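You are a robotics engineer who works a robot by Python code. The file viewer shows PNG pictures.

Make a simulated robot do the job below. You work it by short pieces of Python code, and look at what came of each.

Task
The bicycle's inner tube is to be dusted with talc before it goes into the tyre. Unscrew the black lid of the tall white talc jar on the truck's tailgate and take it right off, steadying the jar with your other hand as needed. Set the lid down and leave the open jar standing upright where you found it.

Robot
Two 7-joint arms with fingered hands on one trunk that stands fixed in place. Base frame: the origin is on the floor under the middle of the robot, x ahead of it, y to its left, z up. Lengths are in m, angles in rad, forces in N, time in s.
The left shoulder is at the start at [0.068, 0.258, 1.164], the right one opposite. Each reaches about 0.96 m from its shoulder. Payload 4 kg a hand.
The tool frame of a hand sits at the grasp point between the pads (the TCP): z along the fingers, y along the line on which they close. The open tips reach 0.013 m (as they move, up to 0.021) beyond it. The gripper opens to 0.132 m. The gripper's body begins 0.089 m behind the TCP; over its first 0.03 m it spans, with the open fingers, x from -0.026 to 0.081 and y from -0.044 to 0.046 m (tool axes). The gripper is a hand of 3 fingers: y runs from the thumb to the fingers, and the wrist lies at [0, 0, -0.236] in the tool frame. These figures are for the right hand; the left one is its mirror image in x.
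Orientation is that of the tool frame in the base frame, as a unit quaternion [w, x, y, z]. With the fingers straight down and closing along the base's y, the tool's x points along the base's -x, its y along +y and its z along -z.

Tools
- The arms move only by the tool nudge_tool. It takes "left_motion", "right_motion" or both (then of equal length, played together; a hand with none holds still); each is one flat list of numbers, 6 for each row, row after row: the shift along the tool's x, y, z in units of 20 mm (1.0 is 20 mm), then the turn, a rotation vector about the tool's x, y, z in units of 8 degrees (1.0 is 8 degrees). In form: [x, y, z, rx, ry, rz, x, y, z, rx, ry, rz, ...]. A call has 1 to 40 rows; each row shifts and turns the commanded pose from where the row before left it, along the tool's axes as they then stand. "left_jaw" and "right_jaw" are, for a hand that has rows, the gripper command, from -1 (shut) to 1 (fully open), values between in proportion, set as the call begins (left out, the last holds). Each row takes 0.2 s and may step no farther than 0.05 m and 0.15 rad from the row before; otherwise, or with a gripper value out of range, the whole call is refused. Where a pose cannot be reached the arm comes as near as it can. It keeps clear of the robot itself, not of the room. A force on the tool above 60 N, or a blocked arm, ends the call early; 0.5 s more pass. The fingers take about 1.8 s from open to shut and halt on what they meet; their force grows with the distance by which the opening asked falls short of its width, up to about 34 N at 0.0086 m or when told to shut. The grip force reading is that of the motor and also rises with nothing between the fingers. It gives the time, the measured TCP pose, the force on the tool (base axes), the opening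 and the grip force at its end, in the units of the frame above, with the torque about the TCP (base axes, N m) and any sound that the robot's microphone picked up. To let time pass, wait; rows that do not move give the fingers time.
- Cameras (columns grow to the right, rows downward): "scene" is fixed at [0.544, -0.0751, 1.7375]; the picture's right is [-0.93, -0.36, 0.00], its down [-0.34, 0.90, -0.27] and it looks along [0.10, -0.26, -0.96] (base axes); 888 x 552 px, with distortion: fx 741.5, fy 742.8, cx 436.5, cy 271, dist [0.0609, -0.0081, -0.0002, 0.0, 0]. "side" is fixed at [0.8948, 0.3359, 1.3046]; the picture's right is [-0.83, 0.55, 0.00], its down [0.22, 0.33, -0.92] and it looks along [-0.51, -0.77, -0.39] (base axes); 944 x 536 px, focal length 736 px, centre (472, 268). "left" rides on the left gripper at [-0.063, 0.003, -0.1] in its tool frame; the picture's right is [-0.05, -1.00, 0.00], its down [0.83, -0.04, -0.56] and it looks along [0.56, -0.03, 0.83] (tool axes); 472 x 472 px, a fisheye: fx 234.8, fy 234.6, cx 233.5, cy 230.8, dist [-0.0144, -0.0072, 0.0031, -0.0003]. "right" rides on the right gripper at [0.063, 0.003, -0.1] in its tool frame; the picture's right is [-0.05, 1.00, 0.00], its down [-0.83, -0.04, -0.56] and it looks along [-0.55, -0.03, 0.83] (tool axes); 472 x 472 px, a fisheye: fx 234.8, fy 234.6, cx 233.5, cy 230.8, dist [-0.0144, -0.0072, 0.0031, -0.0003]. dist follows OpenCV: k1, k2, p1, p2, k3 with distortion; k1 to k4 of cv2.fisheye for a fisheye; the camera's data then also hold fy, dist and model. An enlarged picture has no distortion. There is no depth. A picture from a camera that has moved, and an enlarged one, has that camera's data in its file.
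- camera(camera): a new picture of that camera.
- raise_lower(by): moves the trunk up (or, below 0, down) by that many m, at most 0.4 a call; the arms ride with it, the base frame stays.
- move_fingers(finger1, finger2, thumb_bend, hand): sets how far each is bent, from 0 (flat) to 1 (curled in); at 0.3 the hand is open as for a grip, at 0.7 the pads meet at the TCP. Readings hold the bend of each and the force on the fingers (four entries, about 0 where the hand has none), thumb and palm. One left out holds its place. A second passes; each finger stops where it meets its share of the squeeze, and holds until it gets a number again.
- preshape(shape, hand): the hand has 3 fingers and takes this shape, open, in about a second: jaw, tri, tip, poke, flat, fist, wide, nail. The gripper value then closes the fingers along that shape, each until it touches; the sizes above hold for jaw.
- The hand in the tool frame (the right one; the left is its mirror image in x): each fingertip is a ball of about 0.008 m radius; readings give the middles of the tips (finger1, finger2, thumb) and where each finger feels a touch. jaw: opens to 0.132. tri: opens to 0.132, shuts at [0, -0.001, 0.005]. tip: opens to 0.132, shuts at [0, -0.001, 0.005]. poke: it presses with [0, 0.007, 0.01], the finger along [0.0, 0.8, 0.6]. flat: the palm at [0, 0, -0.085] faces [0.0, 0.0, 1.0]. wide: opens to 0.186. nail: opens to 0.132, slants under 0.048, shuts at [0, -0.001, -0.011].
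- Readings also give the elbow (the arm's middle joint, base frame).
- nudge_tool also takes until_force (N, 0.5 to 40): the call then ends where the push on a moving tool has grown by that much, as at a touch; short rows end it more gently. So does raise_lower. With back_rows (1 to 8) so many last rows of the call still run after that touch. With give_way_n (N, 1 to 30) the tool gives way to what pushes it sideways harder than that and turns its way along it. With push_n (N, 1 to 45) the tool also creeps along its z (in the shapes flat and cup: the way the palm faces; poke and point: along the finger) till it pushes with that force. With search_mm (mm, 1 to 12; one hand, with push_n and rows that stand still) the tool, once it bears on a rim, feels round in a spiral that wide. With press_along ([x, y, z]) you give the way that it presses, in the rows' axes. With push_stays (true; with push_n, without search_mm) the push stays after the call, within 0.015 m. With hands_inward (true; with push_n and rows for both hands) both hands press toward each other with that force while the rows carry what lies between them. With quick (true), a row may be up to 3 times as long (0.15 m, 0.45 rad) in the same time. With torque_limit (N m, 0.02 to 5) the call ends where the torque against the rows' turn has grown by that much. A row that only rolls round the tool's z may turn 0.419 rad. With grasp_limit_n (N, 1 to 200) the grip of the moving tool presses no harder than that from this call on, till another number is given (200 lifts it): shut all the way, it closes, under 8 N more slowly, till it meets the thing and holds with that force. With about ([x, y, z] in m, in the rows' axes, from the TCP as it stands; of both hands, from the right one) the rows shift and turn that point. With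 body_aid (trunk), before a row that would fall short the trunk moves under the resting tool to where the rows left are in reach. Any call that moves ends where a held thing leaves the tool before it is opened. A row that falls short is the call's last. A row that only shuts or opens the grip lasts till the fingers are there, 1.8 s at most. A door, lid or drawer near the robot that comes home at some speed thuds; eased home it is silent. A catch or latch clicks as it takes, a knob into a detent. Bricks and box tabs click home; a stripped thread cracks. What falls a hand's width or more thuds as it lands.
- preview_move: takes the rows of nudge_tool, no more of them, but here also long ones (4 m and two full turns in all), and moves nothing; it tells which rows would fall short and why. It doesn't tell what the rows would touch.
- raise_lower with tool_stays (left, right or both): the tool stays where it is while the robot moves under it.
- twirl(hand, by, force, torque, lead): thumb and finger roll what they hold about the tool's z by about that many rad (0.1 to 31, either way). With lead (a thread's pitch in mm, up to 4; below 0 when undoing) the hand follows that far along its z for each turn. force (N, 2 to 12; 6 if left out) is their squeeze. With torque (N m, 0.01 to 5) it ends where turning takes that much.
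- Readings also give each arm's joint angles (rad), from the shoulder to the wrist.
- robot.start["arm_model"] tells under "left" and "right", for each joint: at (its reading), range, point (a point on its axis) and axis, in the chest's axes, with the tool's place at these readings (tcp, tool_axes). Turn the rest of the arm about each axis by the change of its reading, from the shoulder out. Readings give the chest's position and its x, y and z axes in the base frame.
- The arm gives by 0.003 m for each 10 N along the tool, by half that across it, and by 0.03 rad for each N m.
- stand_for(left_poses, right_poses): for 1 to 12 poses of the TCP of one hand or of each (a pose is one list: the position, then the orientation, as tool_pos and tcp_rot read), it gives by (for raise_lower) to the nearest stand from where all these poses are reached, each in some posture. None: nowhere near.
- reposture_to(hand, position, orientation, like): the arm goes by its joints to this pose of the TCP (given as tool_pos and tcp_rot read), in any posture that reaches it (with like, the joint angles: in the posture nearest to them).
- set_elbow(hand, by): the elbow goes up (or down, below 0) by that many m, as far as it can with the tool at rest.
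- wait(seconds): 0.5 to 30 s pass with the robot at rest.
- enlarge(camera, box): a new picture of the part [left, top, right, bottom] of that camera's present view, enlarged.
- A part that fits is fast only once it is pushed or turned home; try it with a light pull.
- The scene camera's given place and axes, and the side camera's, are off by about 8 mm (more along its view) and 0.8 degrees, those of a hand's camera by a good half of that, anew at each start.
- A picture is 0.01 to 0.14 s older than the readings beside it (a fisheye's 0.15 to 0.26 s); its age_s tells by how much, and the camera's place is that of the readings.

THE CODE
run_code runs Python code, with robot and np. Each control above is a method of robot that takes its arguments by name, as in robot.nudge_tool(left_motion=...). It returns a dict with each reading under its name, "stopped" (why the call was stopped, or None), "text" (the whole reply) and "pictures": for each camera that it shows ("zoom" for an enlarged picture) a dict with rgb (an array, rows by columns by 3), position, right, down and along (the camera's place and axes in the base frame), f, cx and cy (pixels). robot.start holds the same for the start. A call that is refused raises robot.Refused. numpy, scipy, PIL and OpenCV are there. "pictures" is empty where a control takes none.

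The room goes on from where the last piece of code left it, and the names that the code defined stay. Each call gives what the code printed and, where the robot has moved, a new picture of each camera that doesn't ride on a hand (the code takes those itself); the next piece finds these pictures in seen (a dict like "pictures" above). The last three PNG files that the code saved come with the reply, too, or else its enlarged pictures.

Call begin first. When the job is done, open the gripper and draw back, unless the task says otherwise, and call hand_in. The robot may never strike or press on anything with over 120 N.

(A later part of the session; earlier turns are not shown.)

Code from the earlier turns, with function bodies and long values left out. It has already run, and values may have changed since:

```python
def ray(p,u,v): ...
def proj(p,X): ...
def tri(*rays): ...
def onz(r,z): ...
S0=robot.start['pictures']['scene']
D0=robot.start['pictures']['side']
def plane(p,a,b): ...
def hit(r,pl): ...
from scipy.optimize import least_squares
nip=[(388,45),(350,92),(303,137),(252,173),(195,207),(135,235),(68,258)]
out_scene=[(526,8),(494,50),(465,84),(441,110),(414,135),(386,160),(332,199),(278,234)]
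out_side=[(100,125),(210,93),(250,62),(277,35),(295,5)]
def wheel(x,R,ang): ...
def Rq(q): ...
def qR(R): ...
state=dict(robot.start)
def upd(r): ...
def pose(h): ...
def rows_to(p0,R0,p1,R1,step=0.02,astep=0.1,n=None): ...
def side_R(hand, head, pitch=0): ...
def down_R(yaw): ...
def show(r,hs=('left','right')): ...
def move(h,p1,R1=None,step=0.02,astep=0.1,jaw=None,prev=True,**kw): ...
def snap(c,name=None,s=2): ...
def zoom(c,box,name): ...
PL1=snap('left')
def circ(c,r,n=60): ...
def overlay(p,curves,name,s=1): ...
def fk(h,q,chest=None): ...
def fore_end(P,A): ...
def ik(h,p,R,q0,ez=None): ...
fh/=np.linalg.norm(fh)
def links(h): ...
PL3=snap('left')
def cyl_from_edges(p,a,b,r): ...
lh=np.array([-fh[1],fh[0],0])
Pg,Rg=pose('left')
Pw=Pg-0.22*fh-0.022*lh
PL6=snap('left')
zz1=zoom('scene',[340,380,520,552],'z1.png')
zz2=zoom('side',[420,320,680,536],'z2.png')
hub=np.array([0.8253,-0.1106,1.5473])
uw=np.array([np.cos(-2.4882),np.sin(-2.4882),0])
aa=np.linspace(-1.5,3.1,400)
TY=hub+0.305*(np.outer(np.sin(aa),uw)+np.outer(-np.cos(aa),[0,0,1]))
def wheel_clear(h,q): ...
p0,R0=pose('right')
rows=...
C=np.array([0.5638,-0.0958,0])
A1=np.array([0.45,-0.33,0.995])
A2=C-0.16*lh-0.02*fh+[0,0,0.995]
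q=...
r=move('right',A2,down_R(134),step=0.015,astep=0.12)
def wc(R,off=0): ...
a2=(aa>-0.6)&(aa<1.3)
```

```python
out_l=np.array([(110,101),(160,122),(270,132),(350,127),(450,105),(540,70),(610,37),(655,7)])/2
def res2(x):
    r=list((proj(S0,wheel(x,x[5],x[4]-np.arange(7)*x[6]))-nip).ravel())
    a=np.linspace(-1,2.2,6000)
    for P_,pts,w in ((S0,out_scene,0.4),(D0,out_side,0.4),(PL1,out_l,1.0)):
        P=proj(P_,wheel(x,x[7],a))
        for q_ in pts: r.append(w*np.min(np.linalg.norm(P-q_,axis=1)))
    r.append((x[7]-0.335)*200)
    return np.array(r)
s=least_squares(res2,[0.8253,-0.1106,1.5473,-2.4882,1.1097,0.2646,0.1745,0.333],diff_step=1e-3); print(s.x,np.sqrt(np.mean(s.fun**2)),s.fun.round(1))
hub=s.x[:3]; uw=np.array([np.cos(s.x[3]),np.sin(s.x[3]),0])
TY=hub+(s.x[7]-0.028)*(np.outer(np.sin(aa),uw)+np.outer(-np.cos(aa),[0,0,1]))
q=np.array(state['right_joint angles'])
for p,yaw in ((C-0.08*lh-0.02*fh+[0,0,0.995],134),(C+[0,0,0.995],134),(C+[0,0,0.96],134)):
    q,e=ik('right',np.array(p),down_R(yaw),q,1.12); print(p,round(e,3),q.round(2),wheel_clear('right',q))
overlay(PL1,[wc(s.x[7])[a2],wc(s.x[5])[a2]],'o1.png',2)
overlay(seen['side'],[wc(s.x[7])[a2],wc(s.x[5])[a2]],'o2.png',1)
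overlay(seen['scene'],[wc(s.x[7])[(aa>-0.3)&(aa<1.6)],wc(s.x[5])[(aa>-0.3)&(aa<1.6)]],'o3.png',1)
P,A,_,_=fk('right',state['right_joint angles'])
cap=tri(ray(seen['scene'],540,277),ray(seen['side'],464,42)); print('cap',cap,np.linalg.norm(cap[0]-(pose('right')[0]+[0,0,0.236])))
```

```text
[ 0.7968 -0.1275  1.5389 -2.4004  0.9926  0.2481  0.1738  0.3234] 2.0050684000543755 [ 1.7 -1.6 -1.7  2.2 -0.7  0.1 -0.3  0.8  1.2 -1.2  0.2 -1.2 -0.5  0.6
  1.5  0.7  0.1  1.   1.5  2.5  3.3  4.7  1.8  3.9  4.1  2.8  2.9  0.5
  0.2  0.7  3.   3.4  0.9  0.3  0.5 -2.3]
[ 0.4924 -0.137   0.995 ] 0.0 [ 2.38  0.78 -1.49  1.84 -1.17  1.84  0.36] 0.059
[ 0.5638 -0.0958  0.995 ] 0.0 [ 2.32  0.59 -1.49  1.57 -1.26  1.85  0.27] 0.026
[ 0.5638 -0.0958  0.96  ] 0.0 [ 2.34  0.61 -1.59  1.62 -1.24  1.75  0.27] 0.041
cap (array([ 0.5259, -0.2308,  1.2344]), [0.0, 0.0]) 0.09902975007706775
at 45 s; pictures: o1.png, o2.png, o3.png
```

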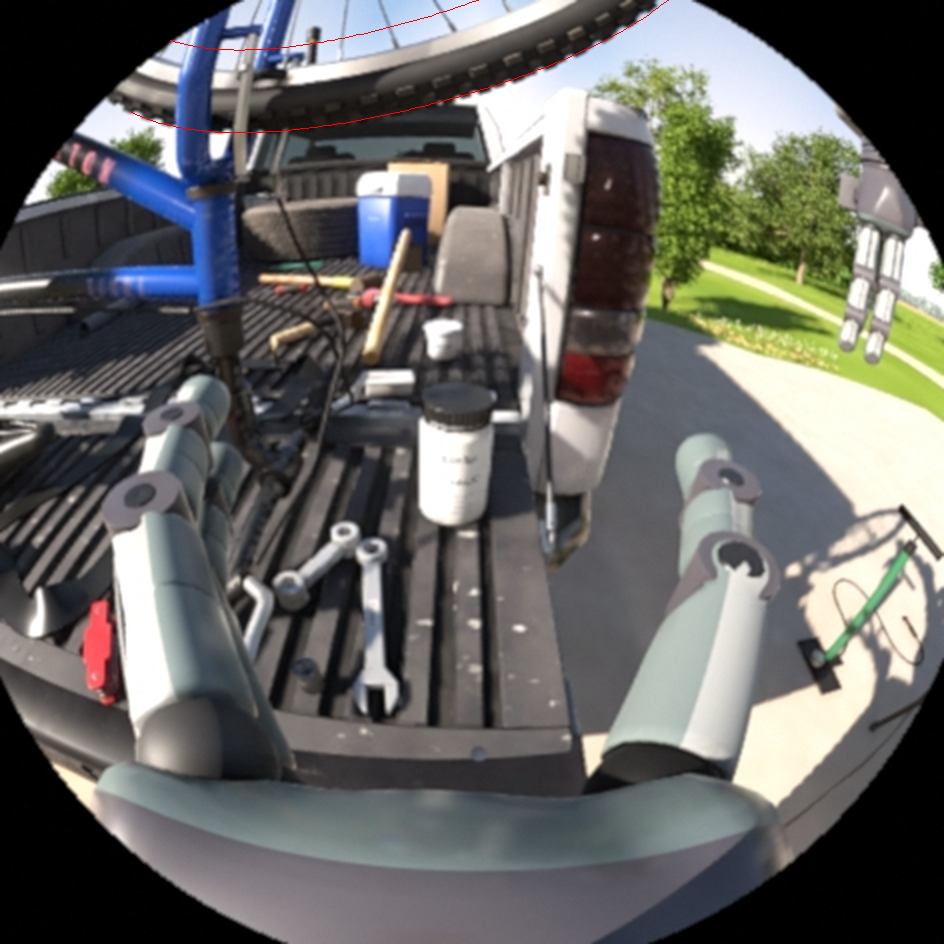

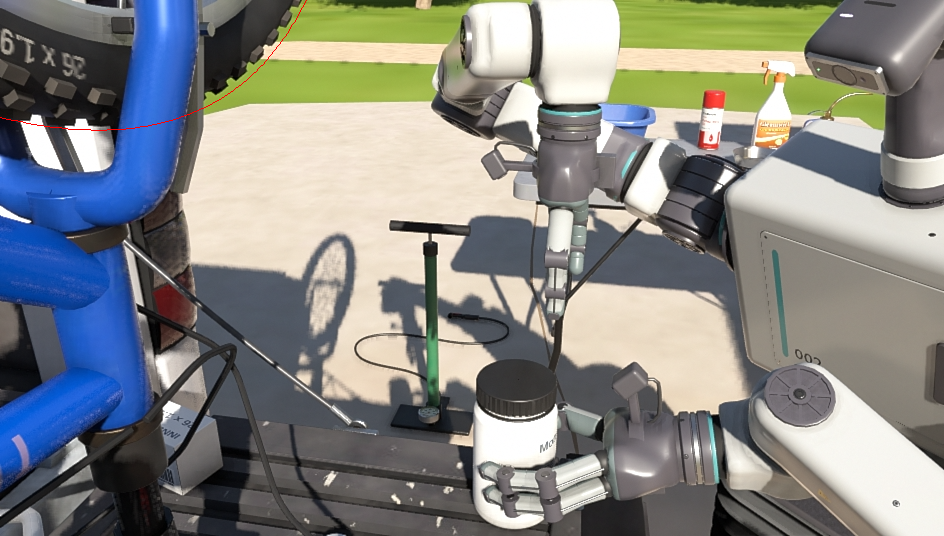

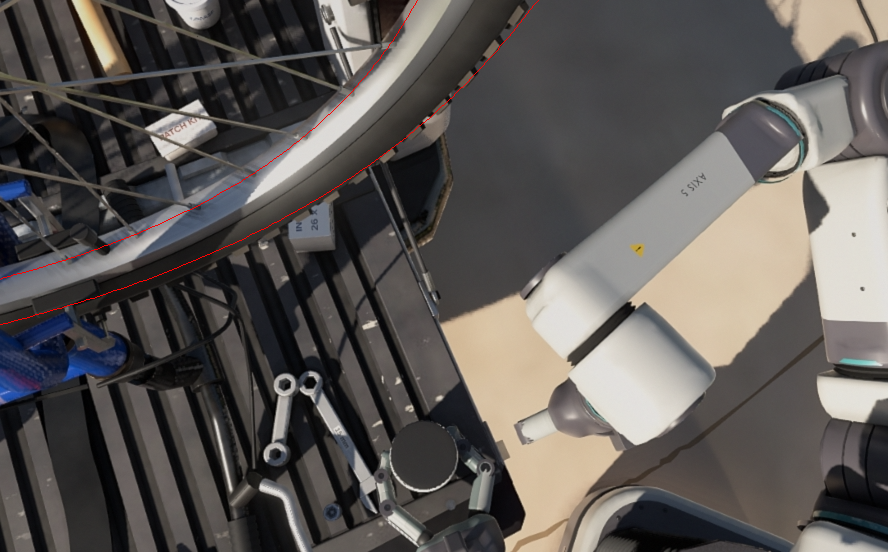

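```python
r=move('right',C-0.07*lh-0.015*fh+[0,0,0.997],down_R(134),step=0.01,until_force=5); print(wheel_clear('right',state['right_joint angles']))
r=move('right',C+[0,0,0.995],down_R(134),step=0.007,until_force=5); print(wheel_clear('right',state['right_joint angles']))
show(r)
PR3=snap('right'); PL7=snap('left')
zz2=zoom('side',[380,220,700,500],'z2.png')
```

```text
right at [ 0.5039 -0.1335  0.9963] err [ 0.0009  0.0001 -0.0007] ang 0.0026 F [0.2, -0.6, -0.7] stop None elbow [0.3585, -0.4695, 1.1478] q [2.499, 0.763, -1.642, 1.817, -1.115, 1.772, 0.316]
0.056
right at [ 0.5645 -0.0962  0.9948] err [ 0.0007 -0.0004 -0.0002] ang 0.0033 F [-0.3, -1.2, 0.1] stop None elbow [0.3929, -0.4219, 1.1568] q [2.449, 0.597, -1.667, 1.587, -1.157, 1.752, 0.237]
0.03
t 52.6 stopped None
left {'tool_pos': [0.5693, -0.1031, 0.8922], 'tcp_rot': [0.583, 0.301, 0.715, -0.242], 'ft_force': [0.2, -0.6, -0.9], 'torque': [0.07, 0.02, 0.01], 'opening': 0.0585, 'gripper_force': 34.1, 'shape': 'jaw', 'bend': [0.53, 0.52, 0.51], 'finger forces': [15.8, 14.9, 0.0, 0.0, 32.2, 0.0], 'fingertips': [[-0.012, 0.0357, 0.0045], [0.0116, 0.0376, 0.005], [0.0, -0.0389, 0.0035]], 'touch': [[-0.0101, 0.0313, 0.003], [0.0124, 0.0316, 0.0029], [0.0004, -0.0341, 0.0027]], 'joint angles': [1.457, 0.634, -1.18, 2.292, -2.836, 0.902, -0.606], 'elbow': [0.3933, 0.4382, 0.8896]}
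right {'tool_pos': [0.5645, -0.0962, 0.9948], 'tcp_rot': [0.001, 0.921, -0.39, 0.001], 'ft_force': [-0.3, -1.2, 0.1], 'torque': [0.01, 0.04, -0.01], 'opening': 0.0904, 'gripper_force': 0.1, 'shape': 'jaw', 'bend': [0.42, 0.42, 0.43], 'finger forces': [0.1, 0.0, 0.0, 0.1, 0.1, 0.0], 'fingertips': [[0.0121, 0.0536, 0.0054], [-0.012, 0.0542, 0.0047], [-0.0008, -0.055, 0.0038]], 'joint angles': [2.449, 0.597, -1.667, 1.587, -1.157, 1.752, 0.237], 'elbow': [0.3929, -0.4219, 1.1568]}
at 53 s; pictures: scene, side, right.png, left.png, z2.png
```

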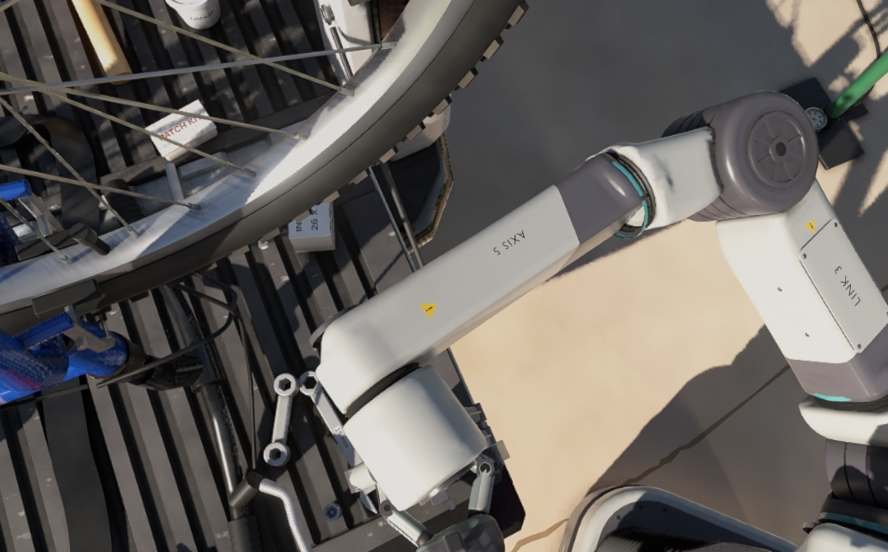

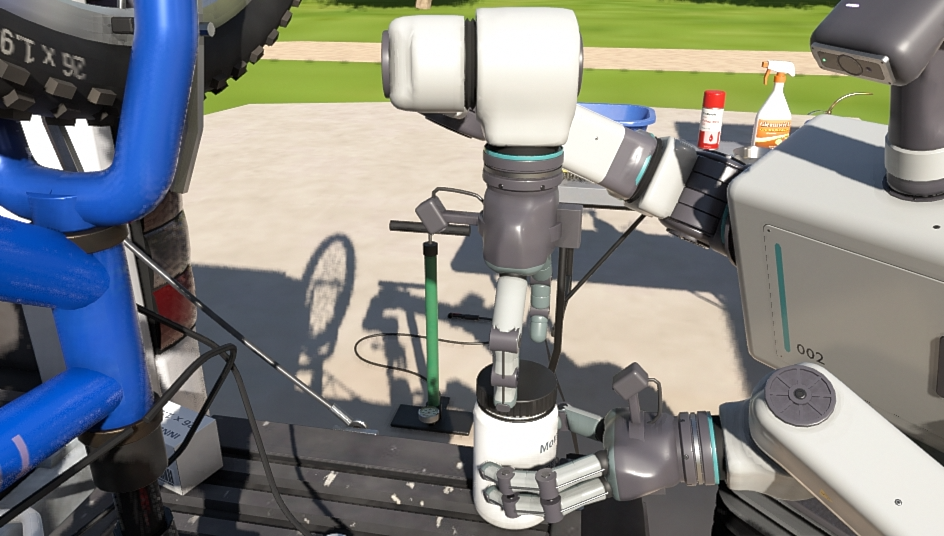

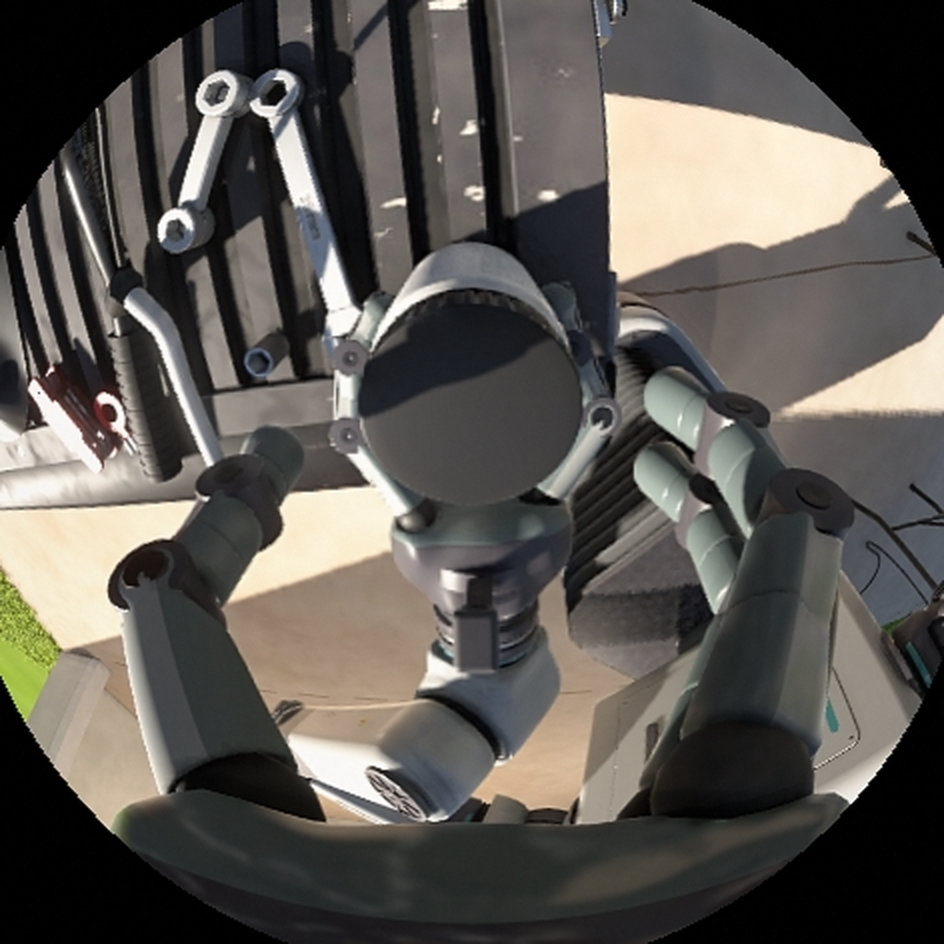

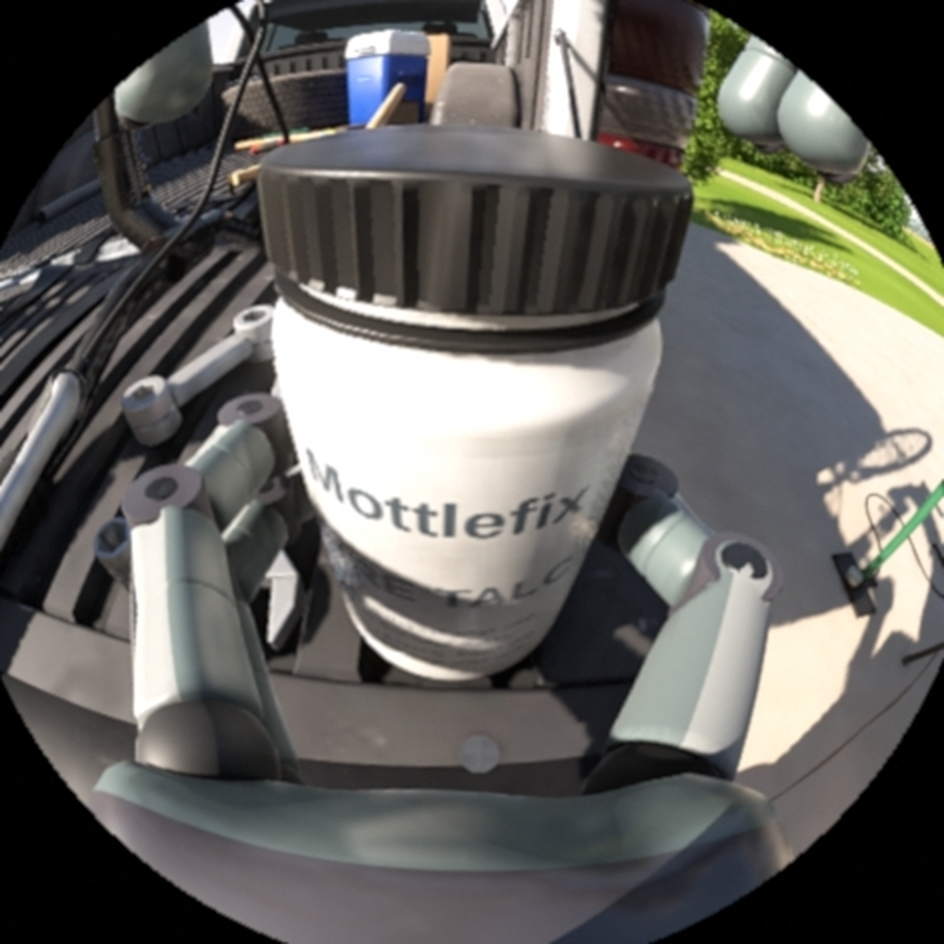

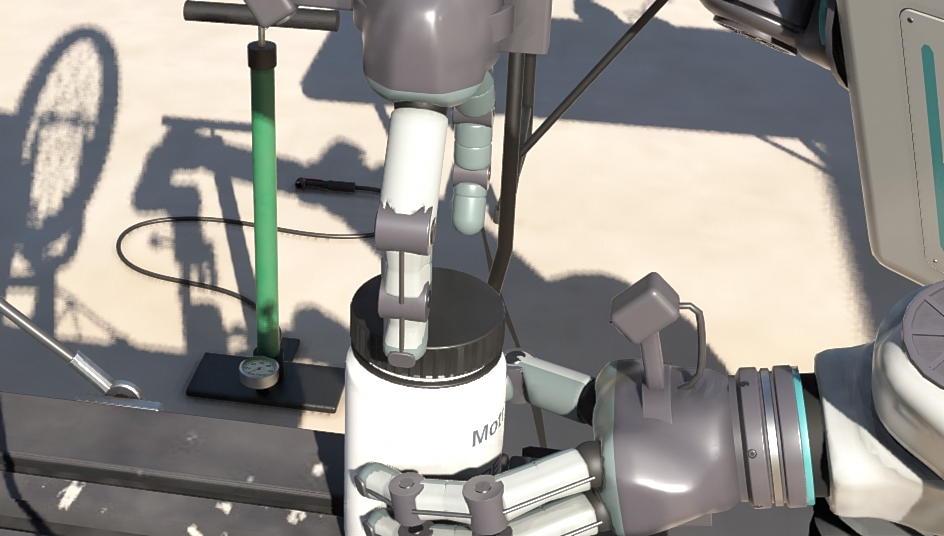

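```python
rim=np.array([(360,405),(581,412),(470,505),(470,304),(392,335),(552,340),(392,476),(548,478)])/2
def fitrim(p,pts,x0,r=None):
    def f(x):
        P=proj(p,circ(x[:3],r or x[3],2000)); return [np.min(np.linalg.norm(P-q_,axis=1)) for q_ in pts]
    return least_squares(f,x0,diff_step=1e-3)
for rr in (0.033,0.034,0.035):
    s=fitrim(PR3,rim,[0.564,-0.096,0.97],rr); print(rr,s.x,s.fun.round(1))
p,R=pose('right'); tips=p+R.apply(np.array(state['right_fingertips'])); print(tips, proj(PL7,tips)*2, proj(PR3,tips)*2)
cur=[circ([0.5645,-0.0962,0.969],0.034),circ([0.5645,-0.0962,0.954],0.034)]
overlay(PR3,cur,'right.png',2); overlay(PL7,cur,'left.png',2); overlay(zz2,cur+[circ(t,0.008) for t in tips],'z2.png')
```

```text
0.033 [ 0.5623 -0.0948  0.9748] [0.4 0.3 0.4 1.1 0.1 0.9 0.1 0.7]
0.034 [ 0.5608 -0.0932  0.9707] [0.3 0.1 0.5 1.3 0.3 0.6 0.2 0.9]
0.035 [ 0.5597 -0.0919  0.9674] [0.5 0.3 0.4 1.1 0.1 0.8 0.1 0.7]
[[ 0.5344 -0.1422  0.9895]
 [ 0.5172 -0.1253  0.9901]
 [ 0.6034 -0.0574  0.9909]] [[761.0879  82.9454]
 [838.3029  93.6685]
 [161.6455  47.726 ]] [[668.0571 386.8821]
 [657.5517 463.6878]
 [272.9981 449.1745]]
at 53 s; pictures: right.png, left.png, z2.png
```

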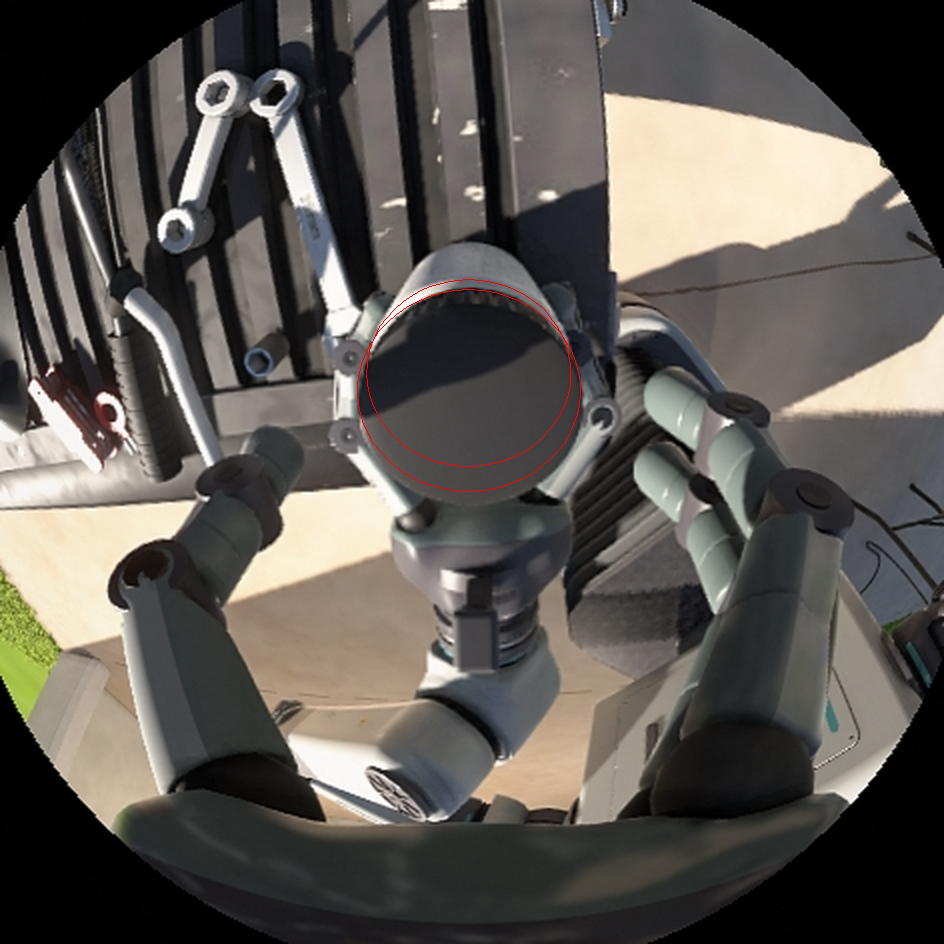

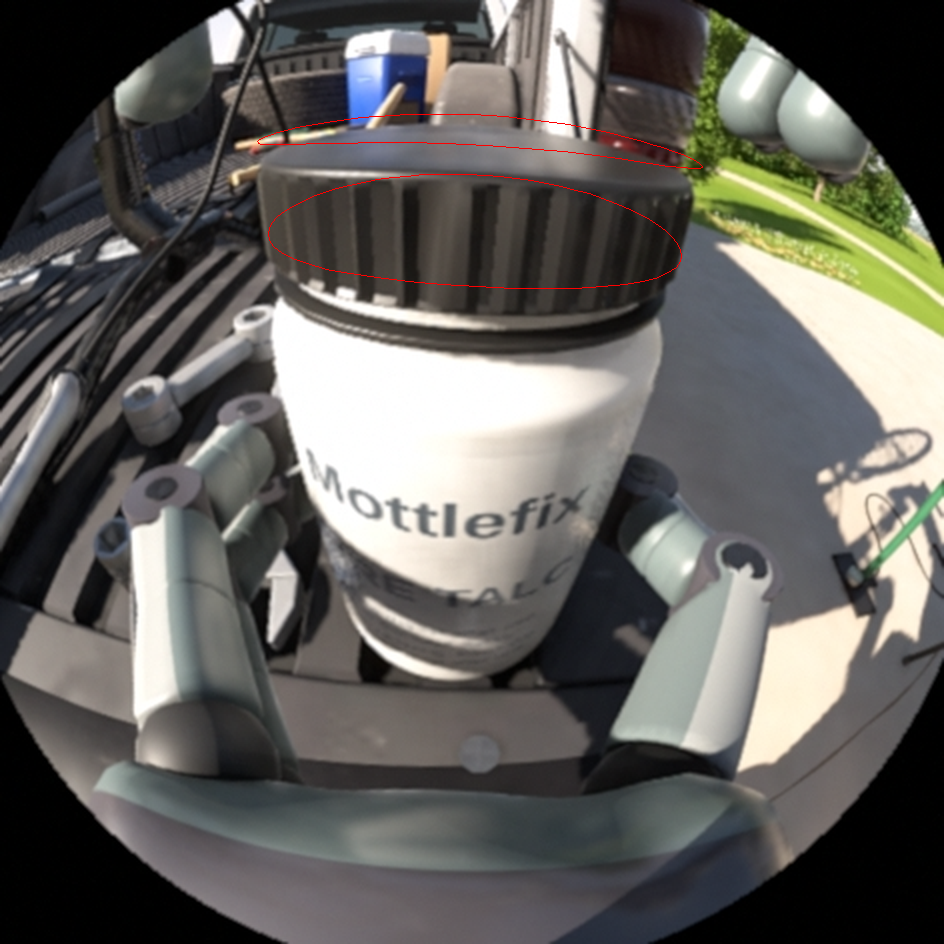

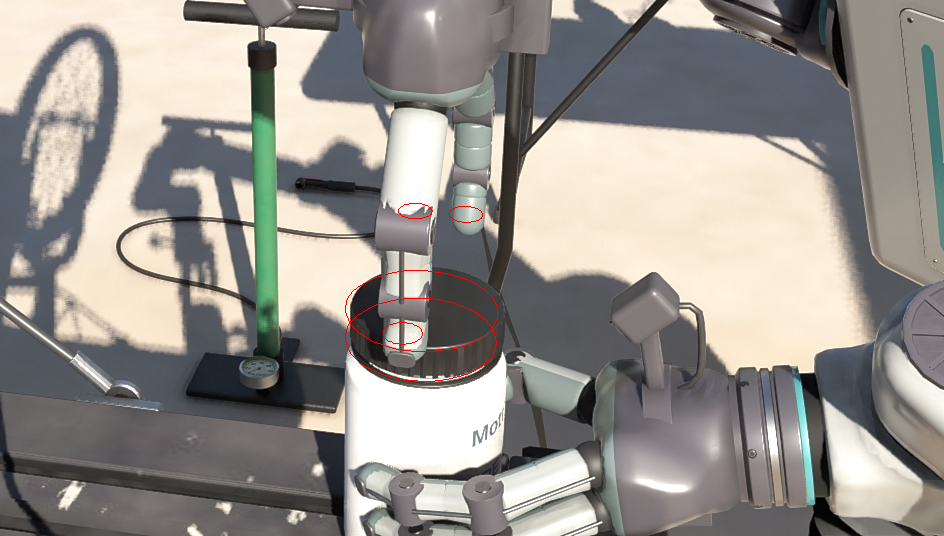

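```python
C=np.array([0.5633,-0.0950,0])
r=move('right',C+[0,0,0.967],down_R(134),step=0.004,until_force=3)
PL8=snap('left','left0.png')
r=move('right',C+[0,0,0.967],down_R(92),astep=0.08,until_force=4)
show(r)
PR4=snap('right'); 
zz2=zoom('side',[380,220,700,500],'z2.png')
```

```text
right at [ 0.5627 -0.0945  0.9685] err [-0.0006  0.0005  0.0015] ang 0.0048 F [0.8, 0.2, 0.6] stop None elbow [0.3952, -0.4276, 1.1438] q [2.414, 0.609, -1.677, 1.628, -1.187, 1.71, 0.257]
right at [ 0.5624 -0.0963  0.9658] err [-0.0009 -0.0013 -0.0012] ang 0.0138 F [-0.3, 0.0, 0.0] stop None elbow [0.3909, -0.4267, 1.1557] q [2.482, 0.611, -1.759, 1.634, -1.129, 1.667, 0.976]
t 56.9 stopped None
left {'tool_pos': [0.5692, -0.1031, 0.8924], 'tcp_rot': [0.583, 0.3, 0.715, -0.242], 'ft_force': [-0.2, 0.3, -0.5], 'torque': [0.04, -0.04, 0.01], 'opening': 0.0585, 'gripper_force': 33.9, 'shape': 'jaw', 'bend': [0.53, 0.52, 0.51], 'finger forces': [15.9, 15.0, 0.0, 0.0, 32.2, 0.0], 'fingertips': [[-0.012, 0.0357, 0.0045], [0.0116, 0.0376, 0.005], [0.0, -0.0389, 0.0035]], 'touch': [[-0.0116, 0.0311, 0.0038], [0.0126, 0.033, 0.0033], [0.0005, -0.0339, 0.0037]], 'joint angles': [1.466, 0.634, -1.175, 2.297, -2.827, 0.909, -0.609], 'elbow': [0.3942, 0.4372, 0.8873]}
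right {'tool_pos': [0.5624, -0.0963, 0.9658], 'tcp_rot': [0.003, 0.716, -0.698, -0.004], 'ft_force': [-0.3, 0.0, 0.0], 'torque': [-0.02, 0.01, -0.01], 'opening': 0.0904, 'gripper_force': 0.0, 'shape': 'jaw', 'bend': [0.42, 0.42, 0.43], 'finger forces': [0.0, 0.0, 0.0, 0.0, 0.1, 0.0], 'fingertips': [[0.0121, 0.0536, 0.0054], [-0.012, 0.0542, 0.0047], [-0.0008, -0.055, 0.0038]], 'joint angles': [2.482, 0.611, -1.759, 1.634, -1.129, 1.667, 0.976], 'elbow': [0.3909, -0.4267, 1.1557]}
at 57 s; pictures: scene, side, left0.png, right.png, z2.png
```

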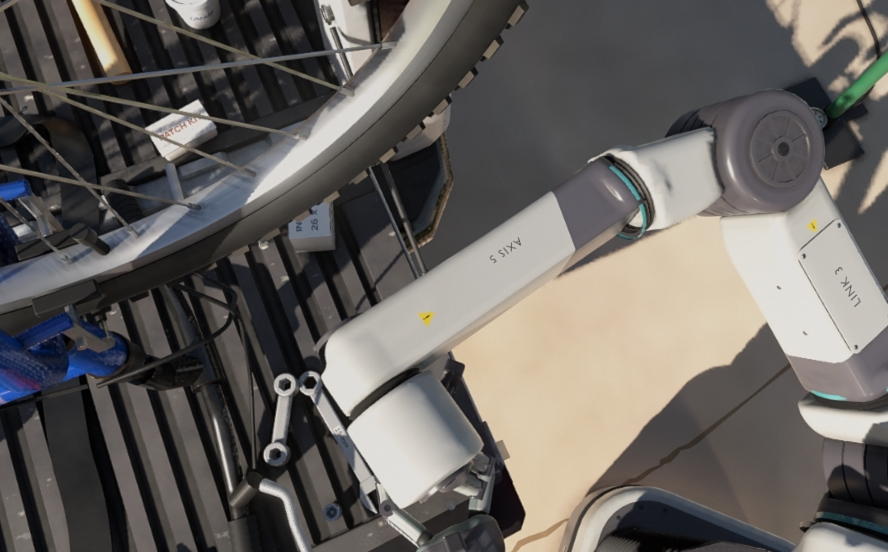

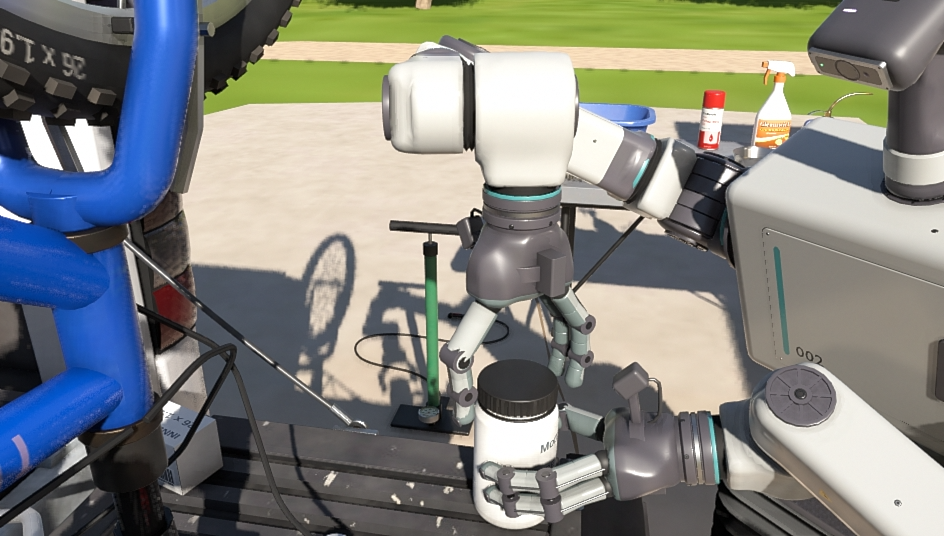

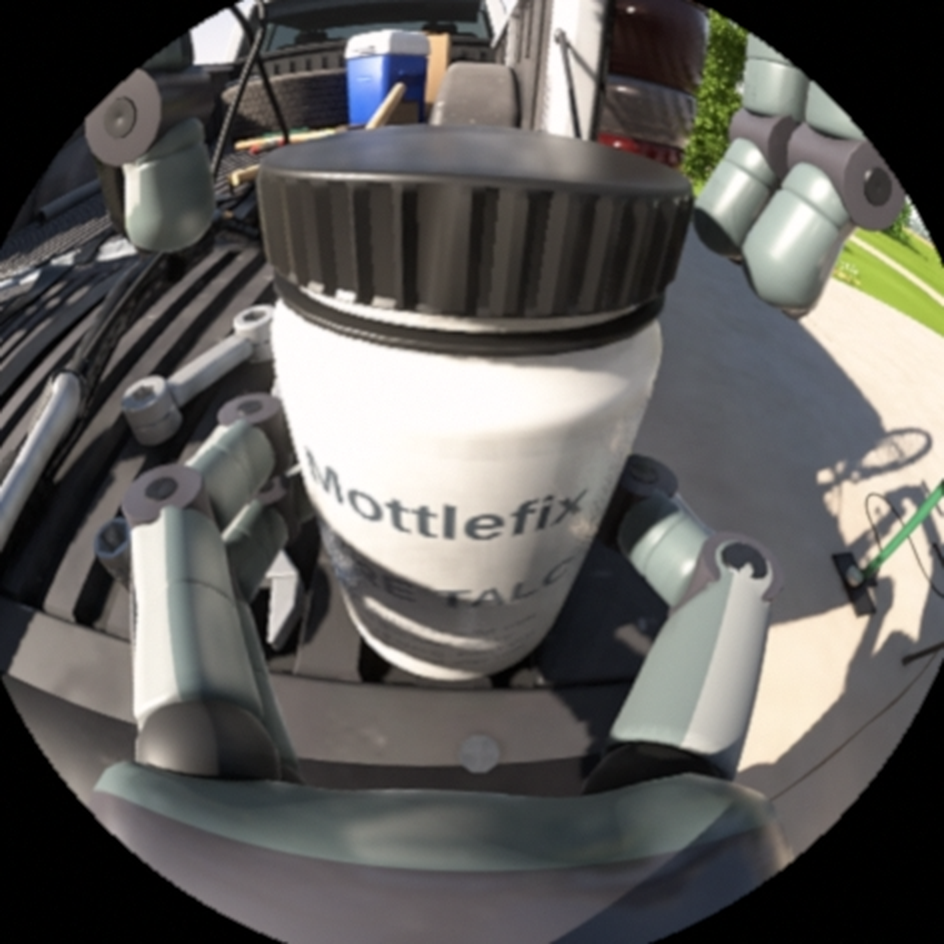

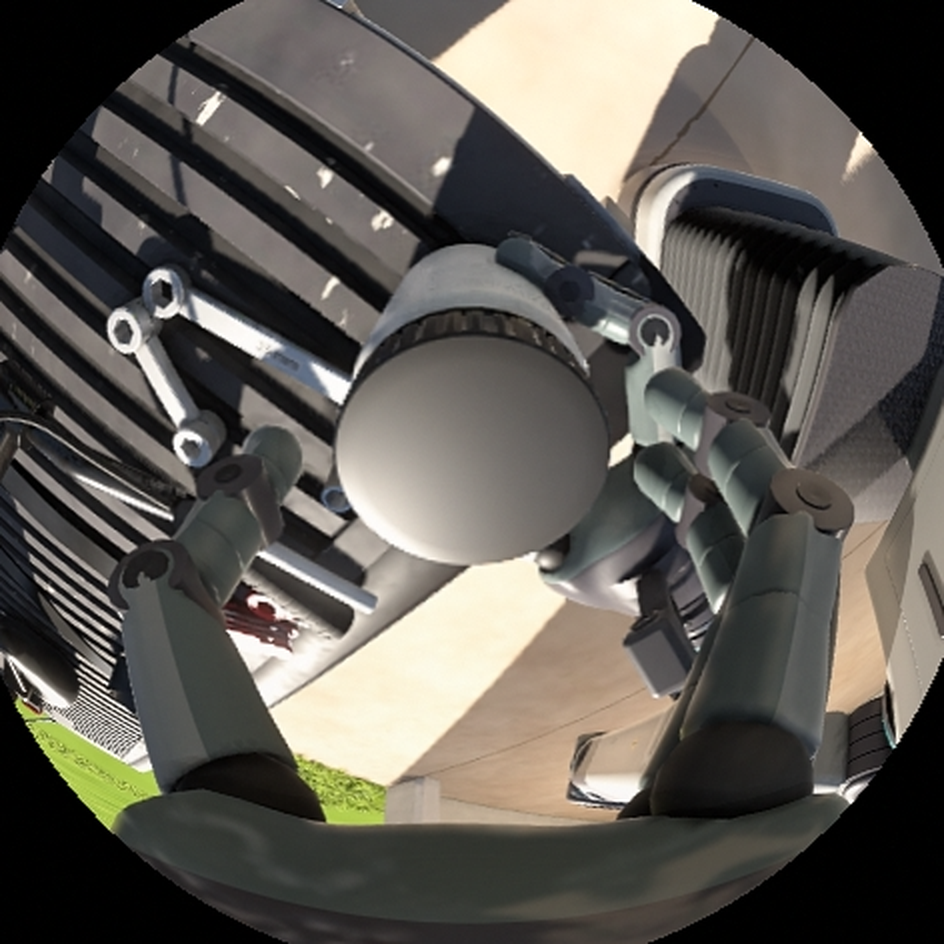

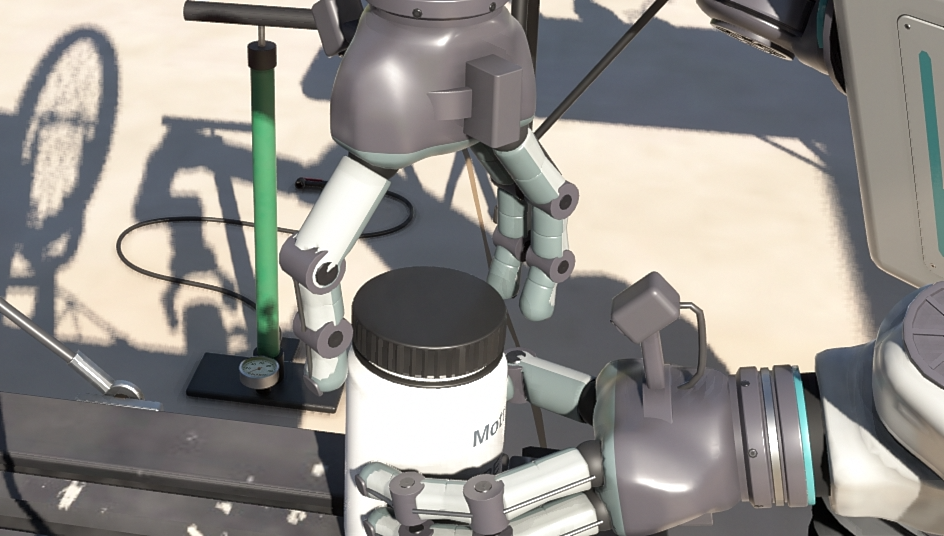

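```python
r=upd(robot.nudge_tool(right_motion=[0]*6*6,right_jaw=-1,grasp_limit_n=7)); show(r)
r=upd(robot.nudge_tool(right_motion=[0]*6*5,right_jaw=-1,grasp_limit_n=200)); show(r)
PL9=snap('left'); PR5=snap('right'); zz2=zoom('side',[380,220,700,500],'z2.png')
```

```text
t 59.9 stopped None
left {'tool_pos': [0.5694, -0.1031, 0.8923], 'tcp_rot': [0.583, 0.301, 0.715, -0.242], 'ft_force': [1.2, 0.7, -0.7], 'mean force': [0.61, -0.08, -0.46], 'torque': [-0.01, 0.07, -0.03], 'opening': 0.0585, 'gripper_force': 34.1, 'shape': 'jaw', 'bend': [0.53, 0.52, 0.51], 'finger forces': [16.5, 15.0, 0.1, 0.0, 31.7, 0.0], 'fingertips': [[-0.012, 0.0357, 0.0045], [0.0116, 0.0376, 0.005], [0.0, -0.0389, 0.0035]], 'touch': [[-0.0108, 0.0313, 0.0029], [0.0116, 0.0337, 0.0031], [-0.0005, -0.0341, 0.0029]], 'joint angles': [1.466, 0.634, -1.175, 2.295, -2.827, 0.909, -0.607], 'elbow': [0.3942, 0.4372, 0.8873]}
right {'tool_pos': [0.5622, -0.0964, 0.9654], 'tcp_rot': [0.002, 0.718, -0.696, -0.003], 'ft_force': [-0.9, -0.1, 0.5], 'mean force': [-0.69, -0.07, 0.08], 'torque': [0.0, -0.02, -0.02], 'opening': 0.0613, 'gripper_force': 7.3, 'shape': 'jaw', 'bend': [0.52, 0.52, 0.51], 'finger forces': [3.5, 3.6, 0.0, 0.1, 6.0, 0.0], 'fingertips': [[0.0123, 0.0386, 0.0051], [-0.0121, 0.0383, 0.0045], [-0.0002, -0.0394, 0.0051]], 'touch': [[0.009, 0.0333, 0.0053], [-0.0095, 0.0314, 0.0054], [0.0003, -0.033, 0.0042]], 'joint angles': [2.482, 0.611, -1.759, 1.635, -1.131, 1.667, 0.974], 'elbow': [0.3909, -0.4267, 1.1557]}
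t 61.0 stopped None
left {'tool_pos': [0.5693, -0.1031, 0.8924], 'tcp_rot': [0.584, 0.3, 0.715, -0.242], 'ft_force': [1.2, -0.5, -0.2], 'mean force': [1.01, -0.27, -0.45], 'torque': [0.02, 0.03, -0.02], 'opening': 0.0585, 'gripper_force': 33.7, 'shape': 'jaw', 'bend': [0.53, 0.52, 0.51], 'finger forces': [16.0, 14.9, 0.1, 0.0, 32.1, 0.0], 'fingertips': [[-0.012, 0.0357, 0.0045], [0.0116, 0.0376, 0.005], [0.0, -0.0389, 0.0035]], 'touch': [[-0.0101, 0.0313, 0.0033], [0.0116, 0.0328, 0.0029], [-0.0006, -0.034, 0.0032]], 'joint angles': [1.466, 0.632, -1.175, 2.297, -2.827, 0.911, -0.607], 'elbow': [0.3942, 0.4372, 0.8873]}
right {'tool_pos': [0.5635, -0.0954, 0.9662], 'tcp_rot': [0.003, 0.717, -0.697, -0.004], 'ft_force': [-1.0, -0.4, 0.2], 'mean force': [-0.67, -0.04, 0.01], 'torque': [0.0, 0.03, -0.02], 'opening': 0.0583, 'gripper_force': 34.1, 'shape': 'jaw', 'bend': [0.52, 0.53, 0.52], 'finger forces': [17.5, 17.0, 0.0, 0.0, 32.8, 0.0], 'fingertips': [[0.0123, 0.0371, 0.0047], [-0.0112, 0.0372, 0.005], [0.0004, -0.0381, 0.0039]], 'touch': [[0.0103, 0.0327, 0.005], [-0.0098, 0.0322, 0.0053], [-0.0002, -0.0327, 0.0041]], 'joint angles': [2.48, 0.611, -1.759, 1.635, -1.131, 1.667, 0.974], 'elbow': [0.3909, -0.4267, 1.1557]}
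at 61 s; pictures: scene, side, left.png, right.png, z2.png
```

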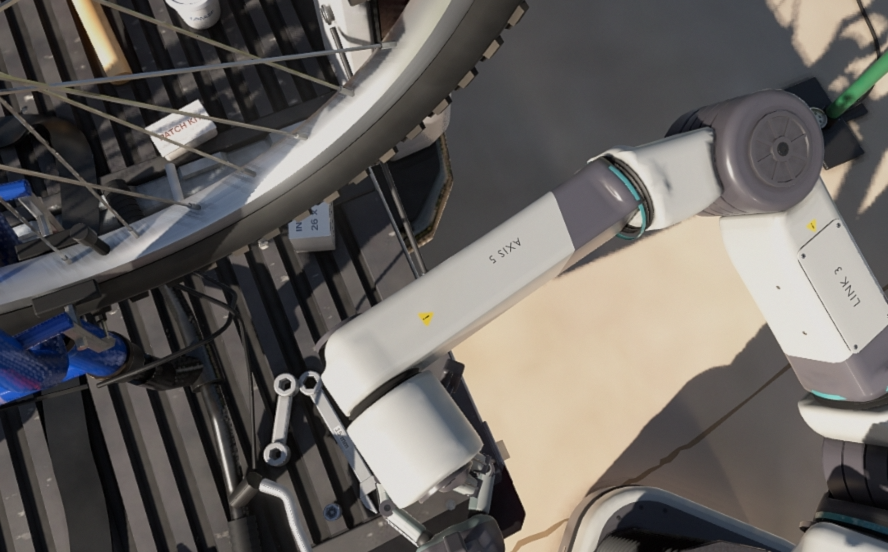

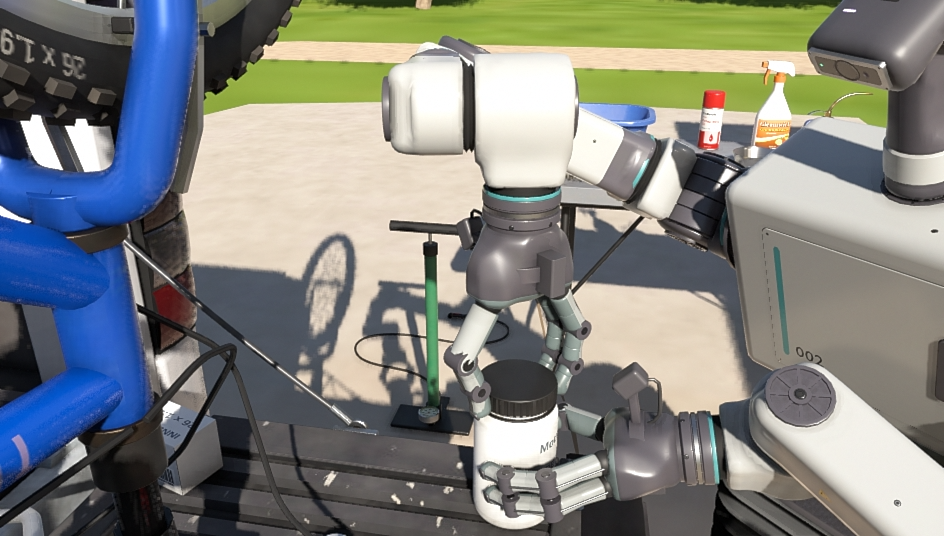

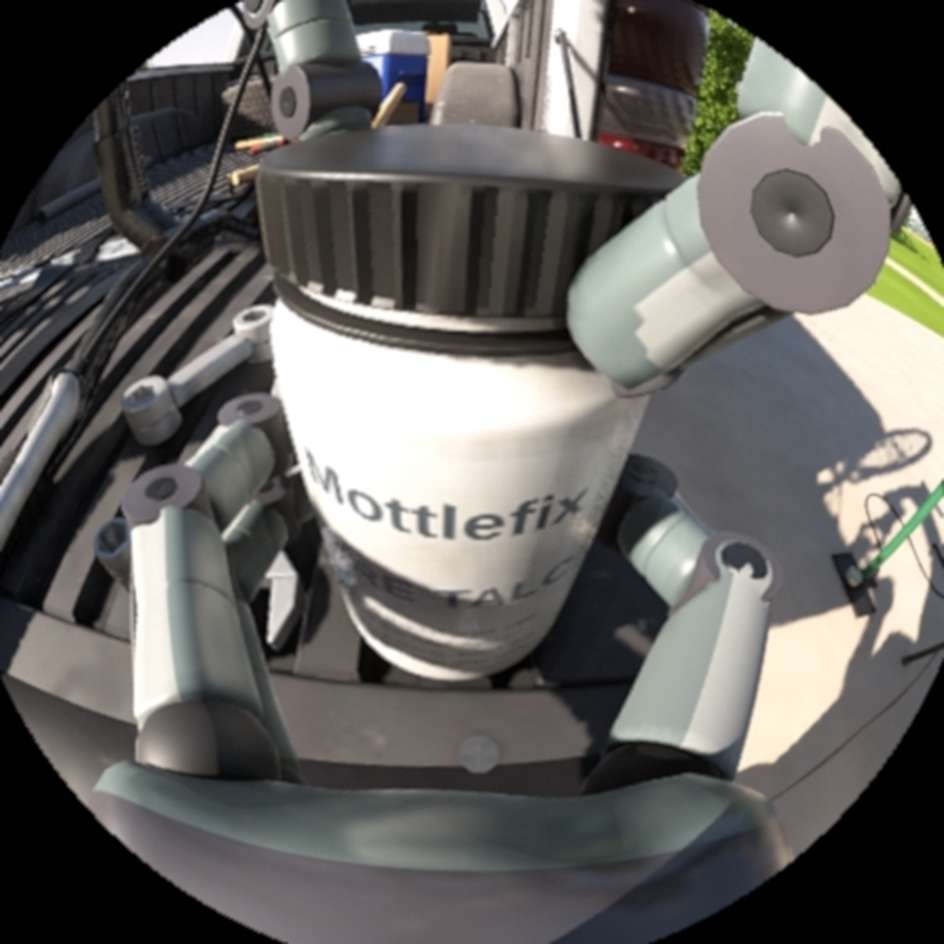

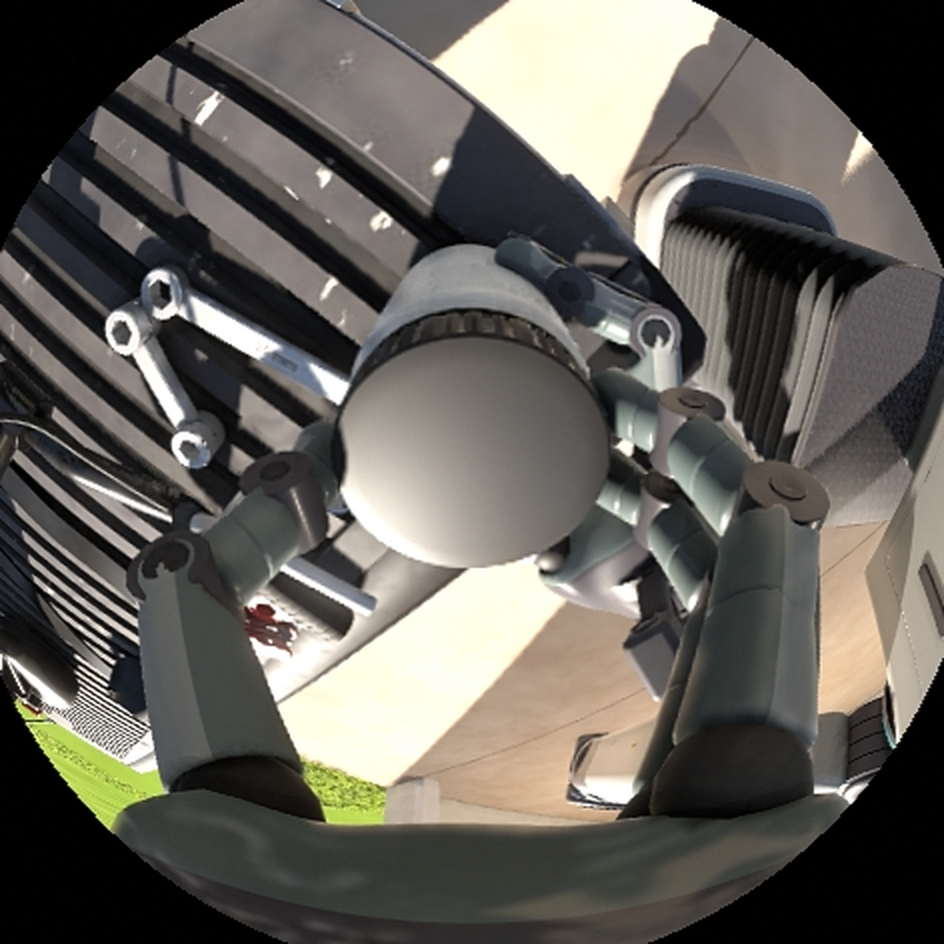

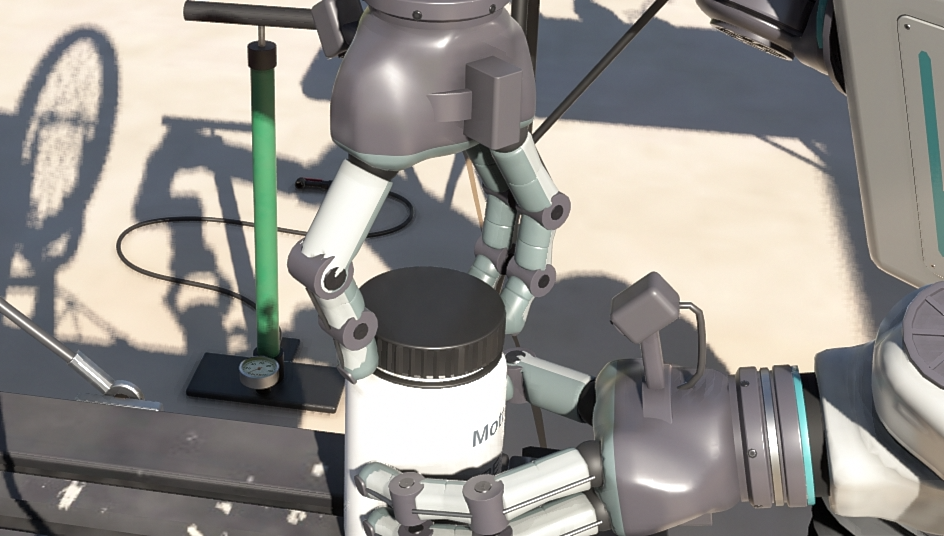

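```python
def brief(r):
    p,R=pose('right'); y=R.apply([0,1,0]); yaw=(np.degrees(np.arctan2(y[1],y[0]))-90)%360
    print('t',r['t'],'yaw %.1f'%yaw,p,'RF',r['right_ft_force'],'RT',r['right_torque'],'open',r['right_opening'],'| L',r['left_tool_pos'],'LF',r['left_ft_force'],'LT',r['left_torque'],r['left_opening'],r['stopped'],[ (k,v) for k,v in r.items() if 'sound' in k or 'hear' in k])
for i in range(3):
    r=upd(robot.nudge_tool(right_motion=[0,0,0,0,0,-2.5/8]*4,torque_limit=2.5)); brief(r)
print(r['text'])
PL10=snap('left'); zz2=zoom('side',[380,220,700,500],'z2.png')
```

```text
t 62.3 yaw 100.2 [ 0.5611 -0.0951  0.9657] RF [-2.4, 1.6, -0.3] RT [0.02, 0.21, -0.86] open 0.0583 | L [0.5697, -0.102, 0.8939] LF [2.1, -1.1, -0.9] LT [0.13, -0.06, 0.87] 0.0575 None []
t 63.6 yaw 109.4 [ 0.5622 -0.0951  0.9677] RF [-1.9, 2.4, 0.9] RT [-0.04, 0.26, -1.04] open 0.0583 | L [0.5698, -0.1022, 0.8939] LF [1.8, -2.4, -1.5] LT [0.13, -0.09, 1.05] 0.0574 None []
t 64.8 yaw 120.9 [ 0.5621 -0.0957  0.9657] RF [-2.0, 1.6, 1.4] RT [-0.02, 0.15, -0.34] open 0.0583 | L [0.5691, -0.1022, 0.8931] LF [2.8, -0.4, 0.5] LT [0.04, 0.0, 0.34] 0.057 None []
t: 64.8
left_tool_pos: [0.5691, -0.1022, 0.8931]
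left_tcp_rot: [0.585, 0.298, 0.716, -0.238]
left_ft_force: [2.8, -0.4, 0.5]
left_torque: [0.04, 0.0, 0.34]
left_opening: 0.057
left_gripper_force: 33.9
left_shape: jaw
left_bend: [0.53, 0.53, 0.52]
left_finger forces: [17.6, 16.0, 0.0, 0.1, 33.3, 0.0]
left_fingertips: [[-0.012, 0.0361, 0.0044], [0.012, 0.0376, 0.0051], [-0.0005, -0.0382, 0.0034]]
left_touch: [[-0.0112, 0.0312, 0.0037], [0.0117, 0.0319, 0.0037], [0.0, -0.0336, -0.002]]
left_joint angles: [1.471, 0.623, -1.168, 2.302, -2.834, 0.939, -0.606]
left_elbow: [0.3966, 0.4296, 0.883]
right_tool_pos: [0.5621, -0.0957, 0.9657]
right_tcp_rot: [-0.001, 0.87, -0.493, -0.005]
right_ft_force: [-2.0, 1.6, 1.4]
right_torque: [-0.02, 0.15, -0.34]
right_opening: 0.0583
right_gripper_force: 34.1
right_shape: jaw
right_bend: [0.52, 0.53, 0.52]
right_finger forces: [16.5, 19.3, 0.0, 0.0, 33.1, 0.0]
right_fingertips: [[0.0123, 0.0371, 0.0047], [-0.0112, 0.0372, 0.005], [0.0004, -0.0381, 0.0039]]
right_touch: [[0.0103, 0.0337, 0.0047], [-0.0091, 0.0329, 0.0057], [0.0002, -0.0331, 0.0047]]
right_joint angles: [2.459, 0.616, -1.716, 1.634, -1.147, 1.691, 0.476]
right_elbow: [0.3939, -0.4322, 1.1475]
right joints allow a turn about the tool's z of: [2.793, -3.491]
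trunk travel left (down, up): [-0.075, 0.386]
chest position: [0.1016, 0.0003, 1.0216]
chest axes: [[0.925, 0.0, -0.38], [0.0, 1.0, 0.0001], [0.38, -0.0001, 0.925]]
at 65 s; pictures: scene, side, left.png, z2.png
```

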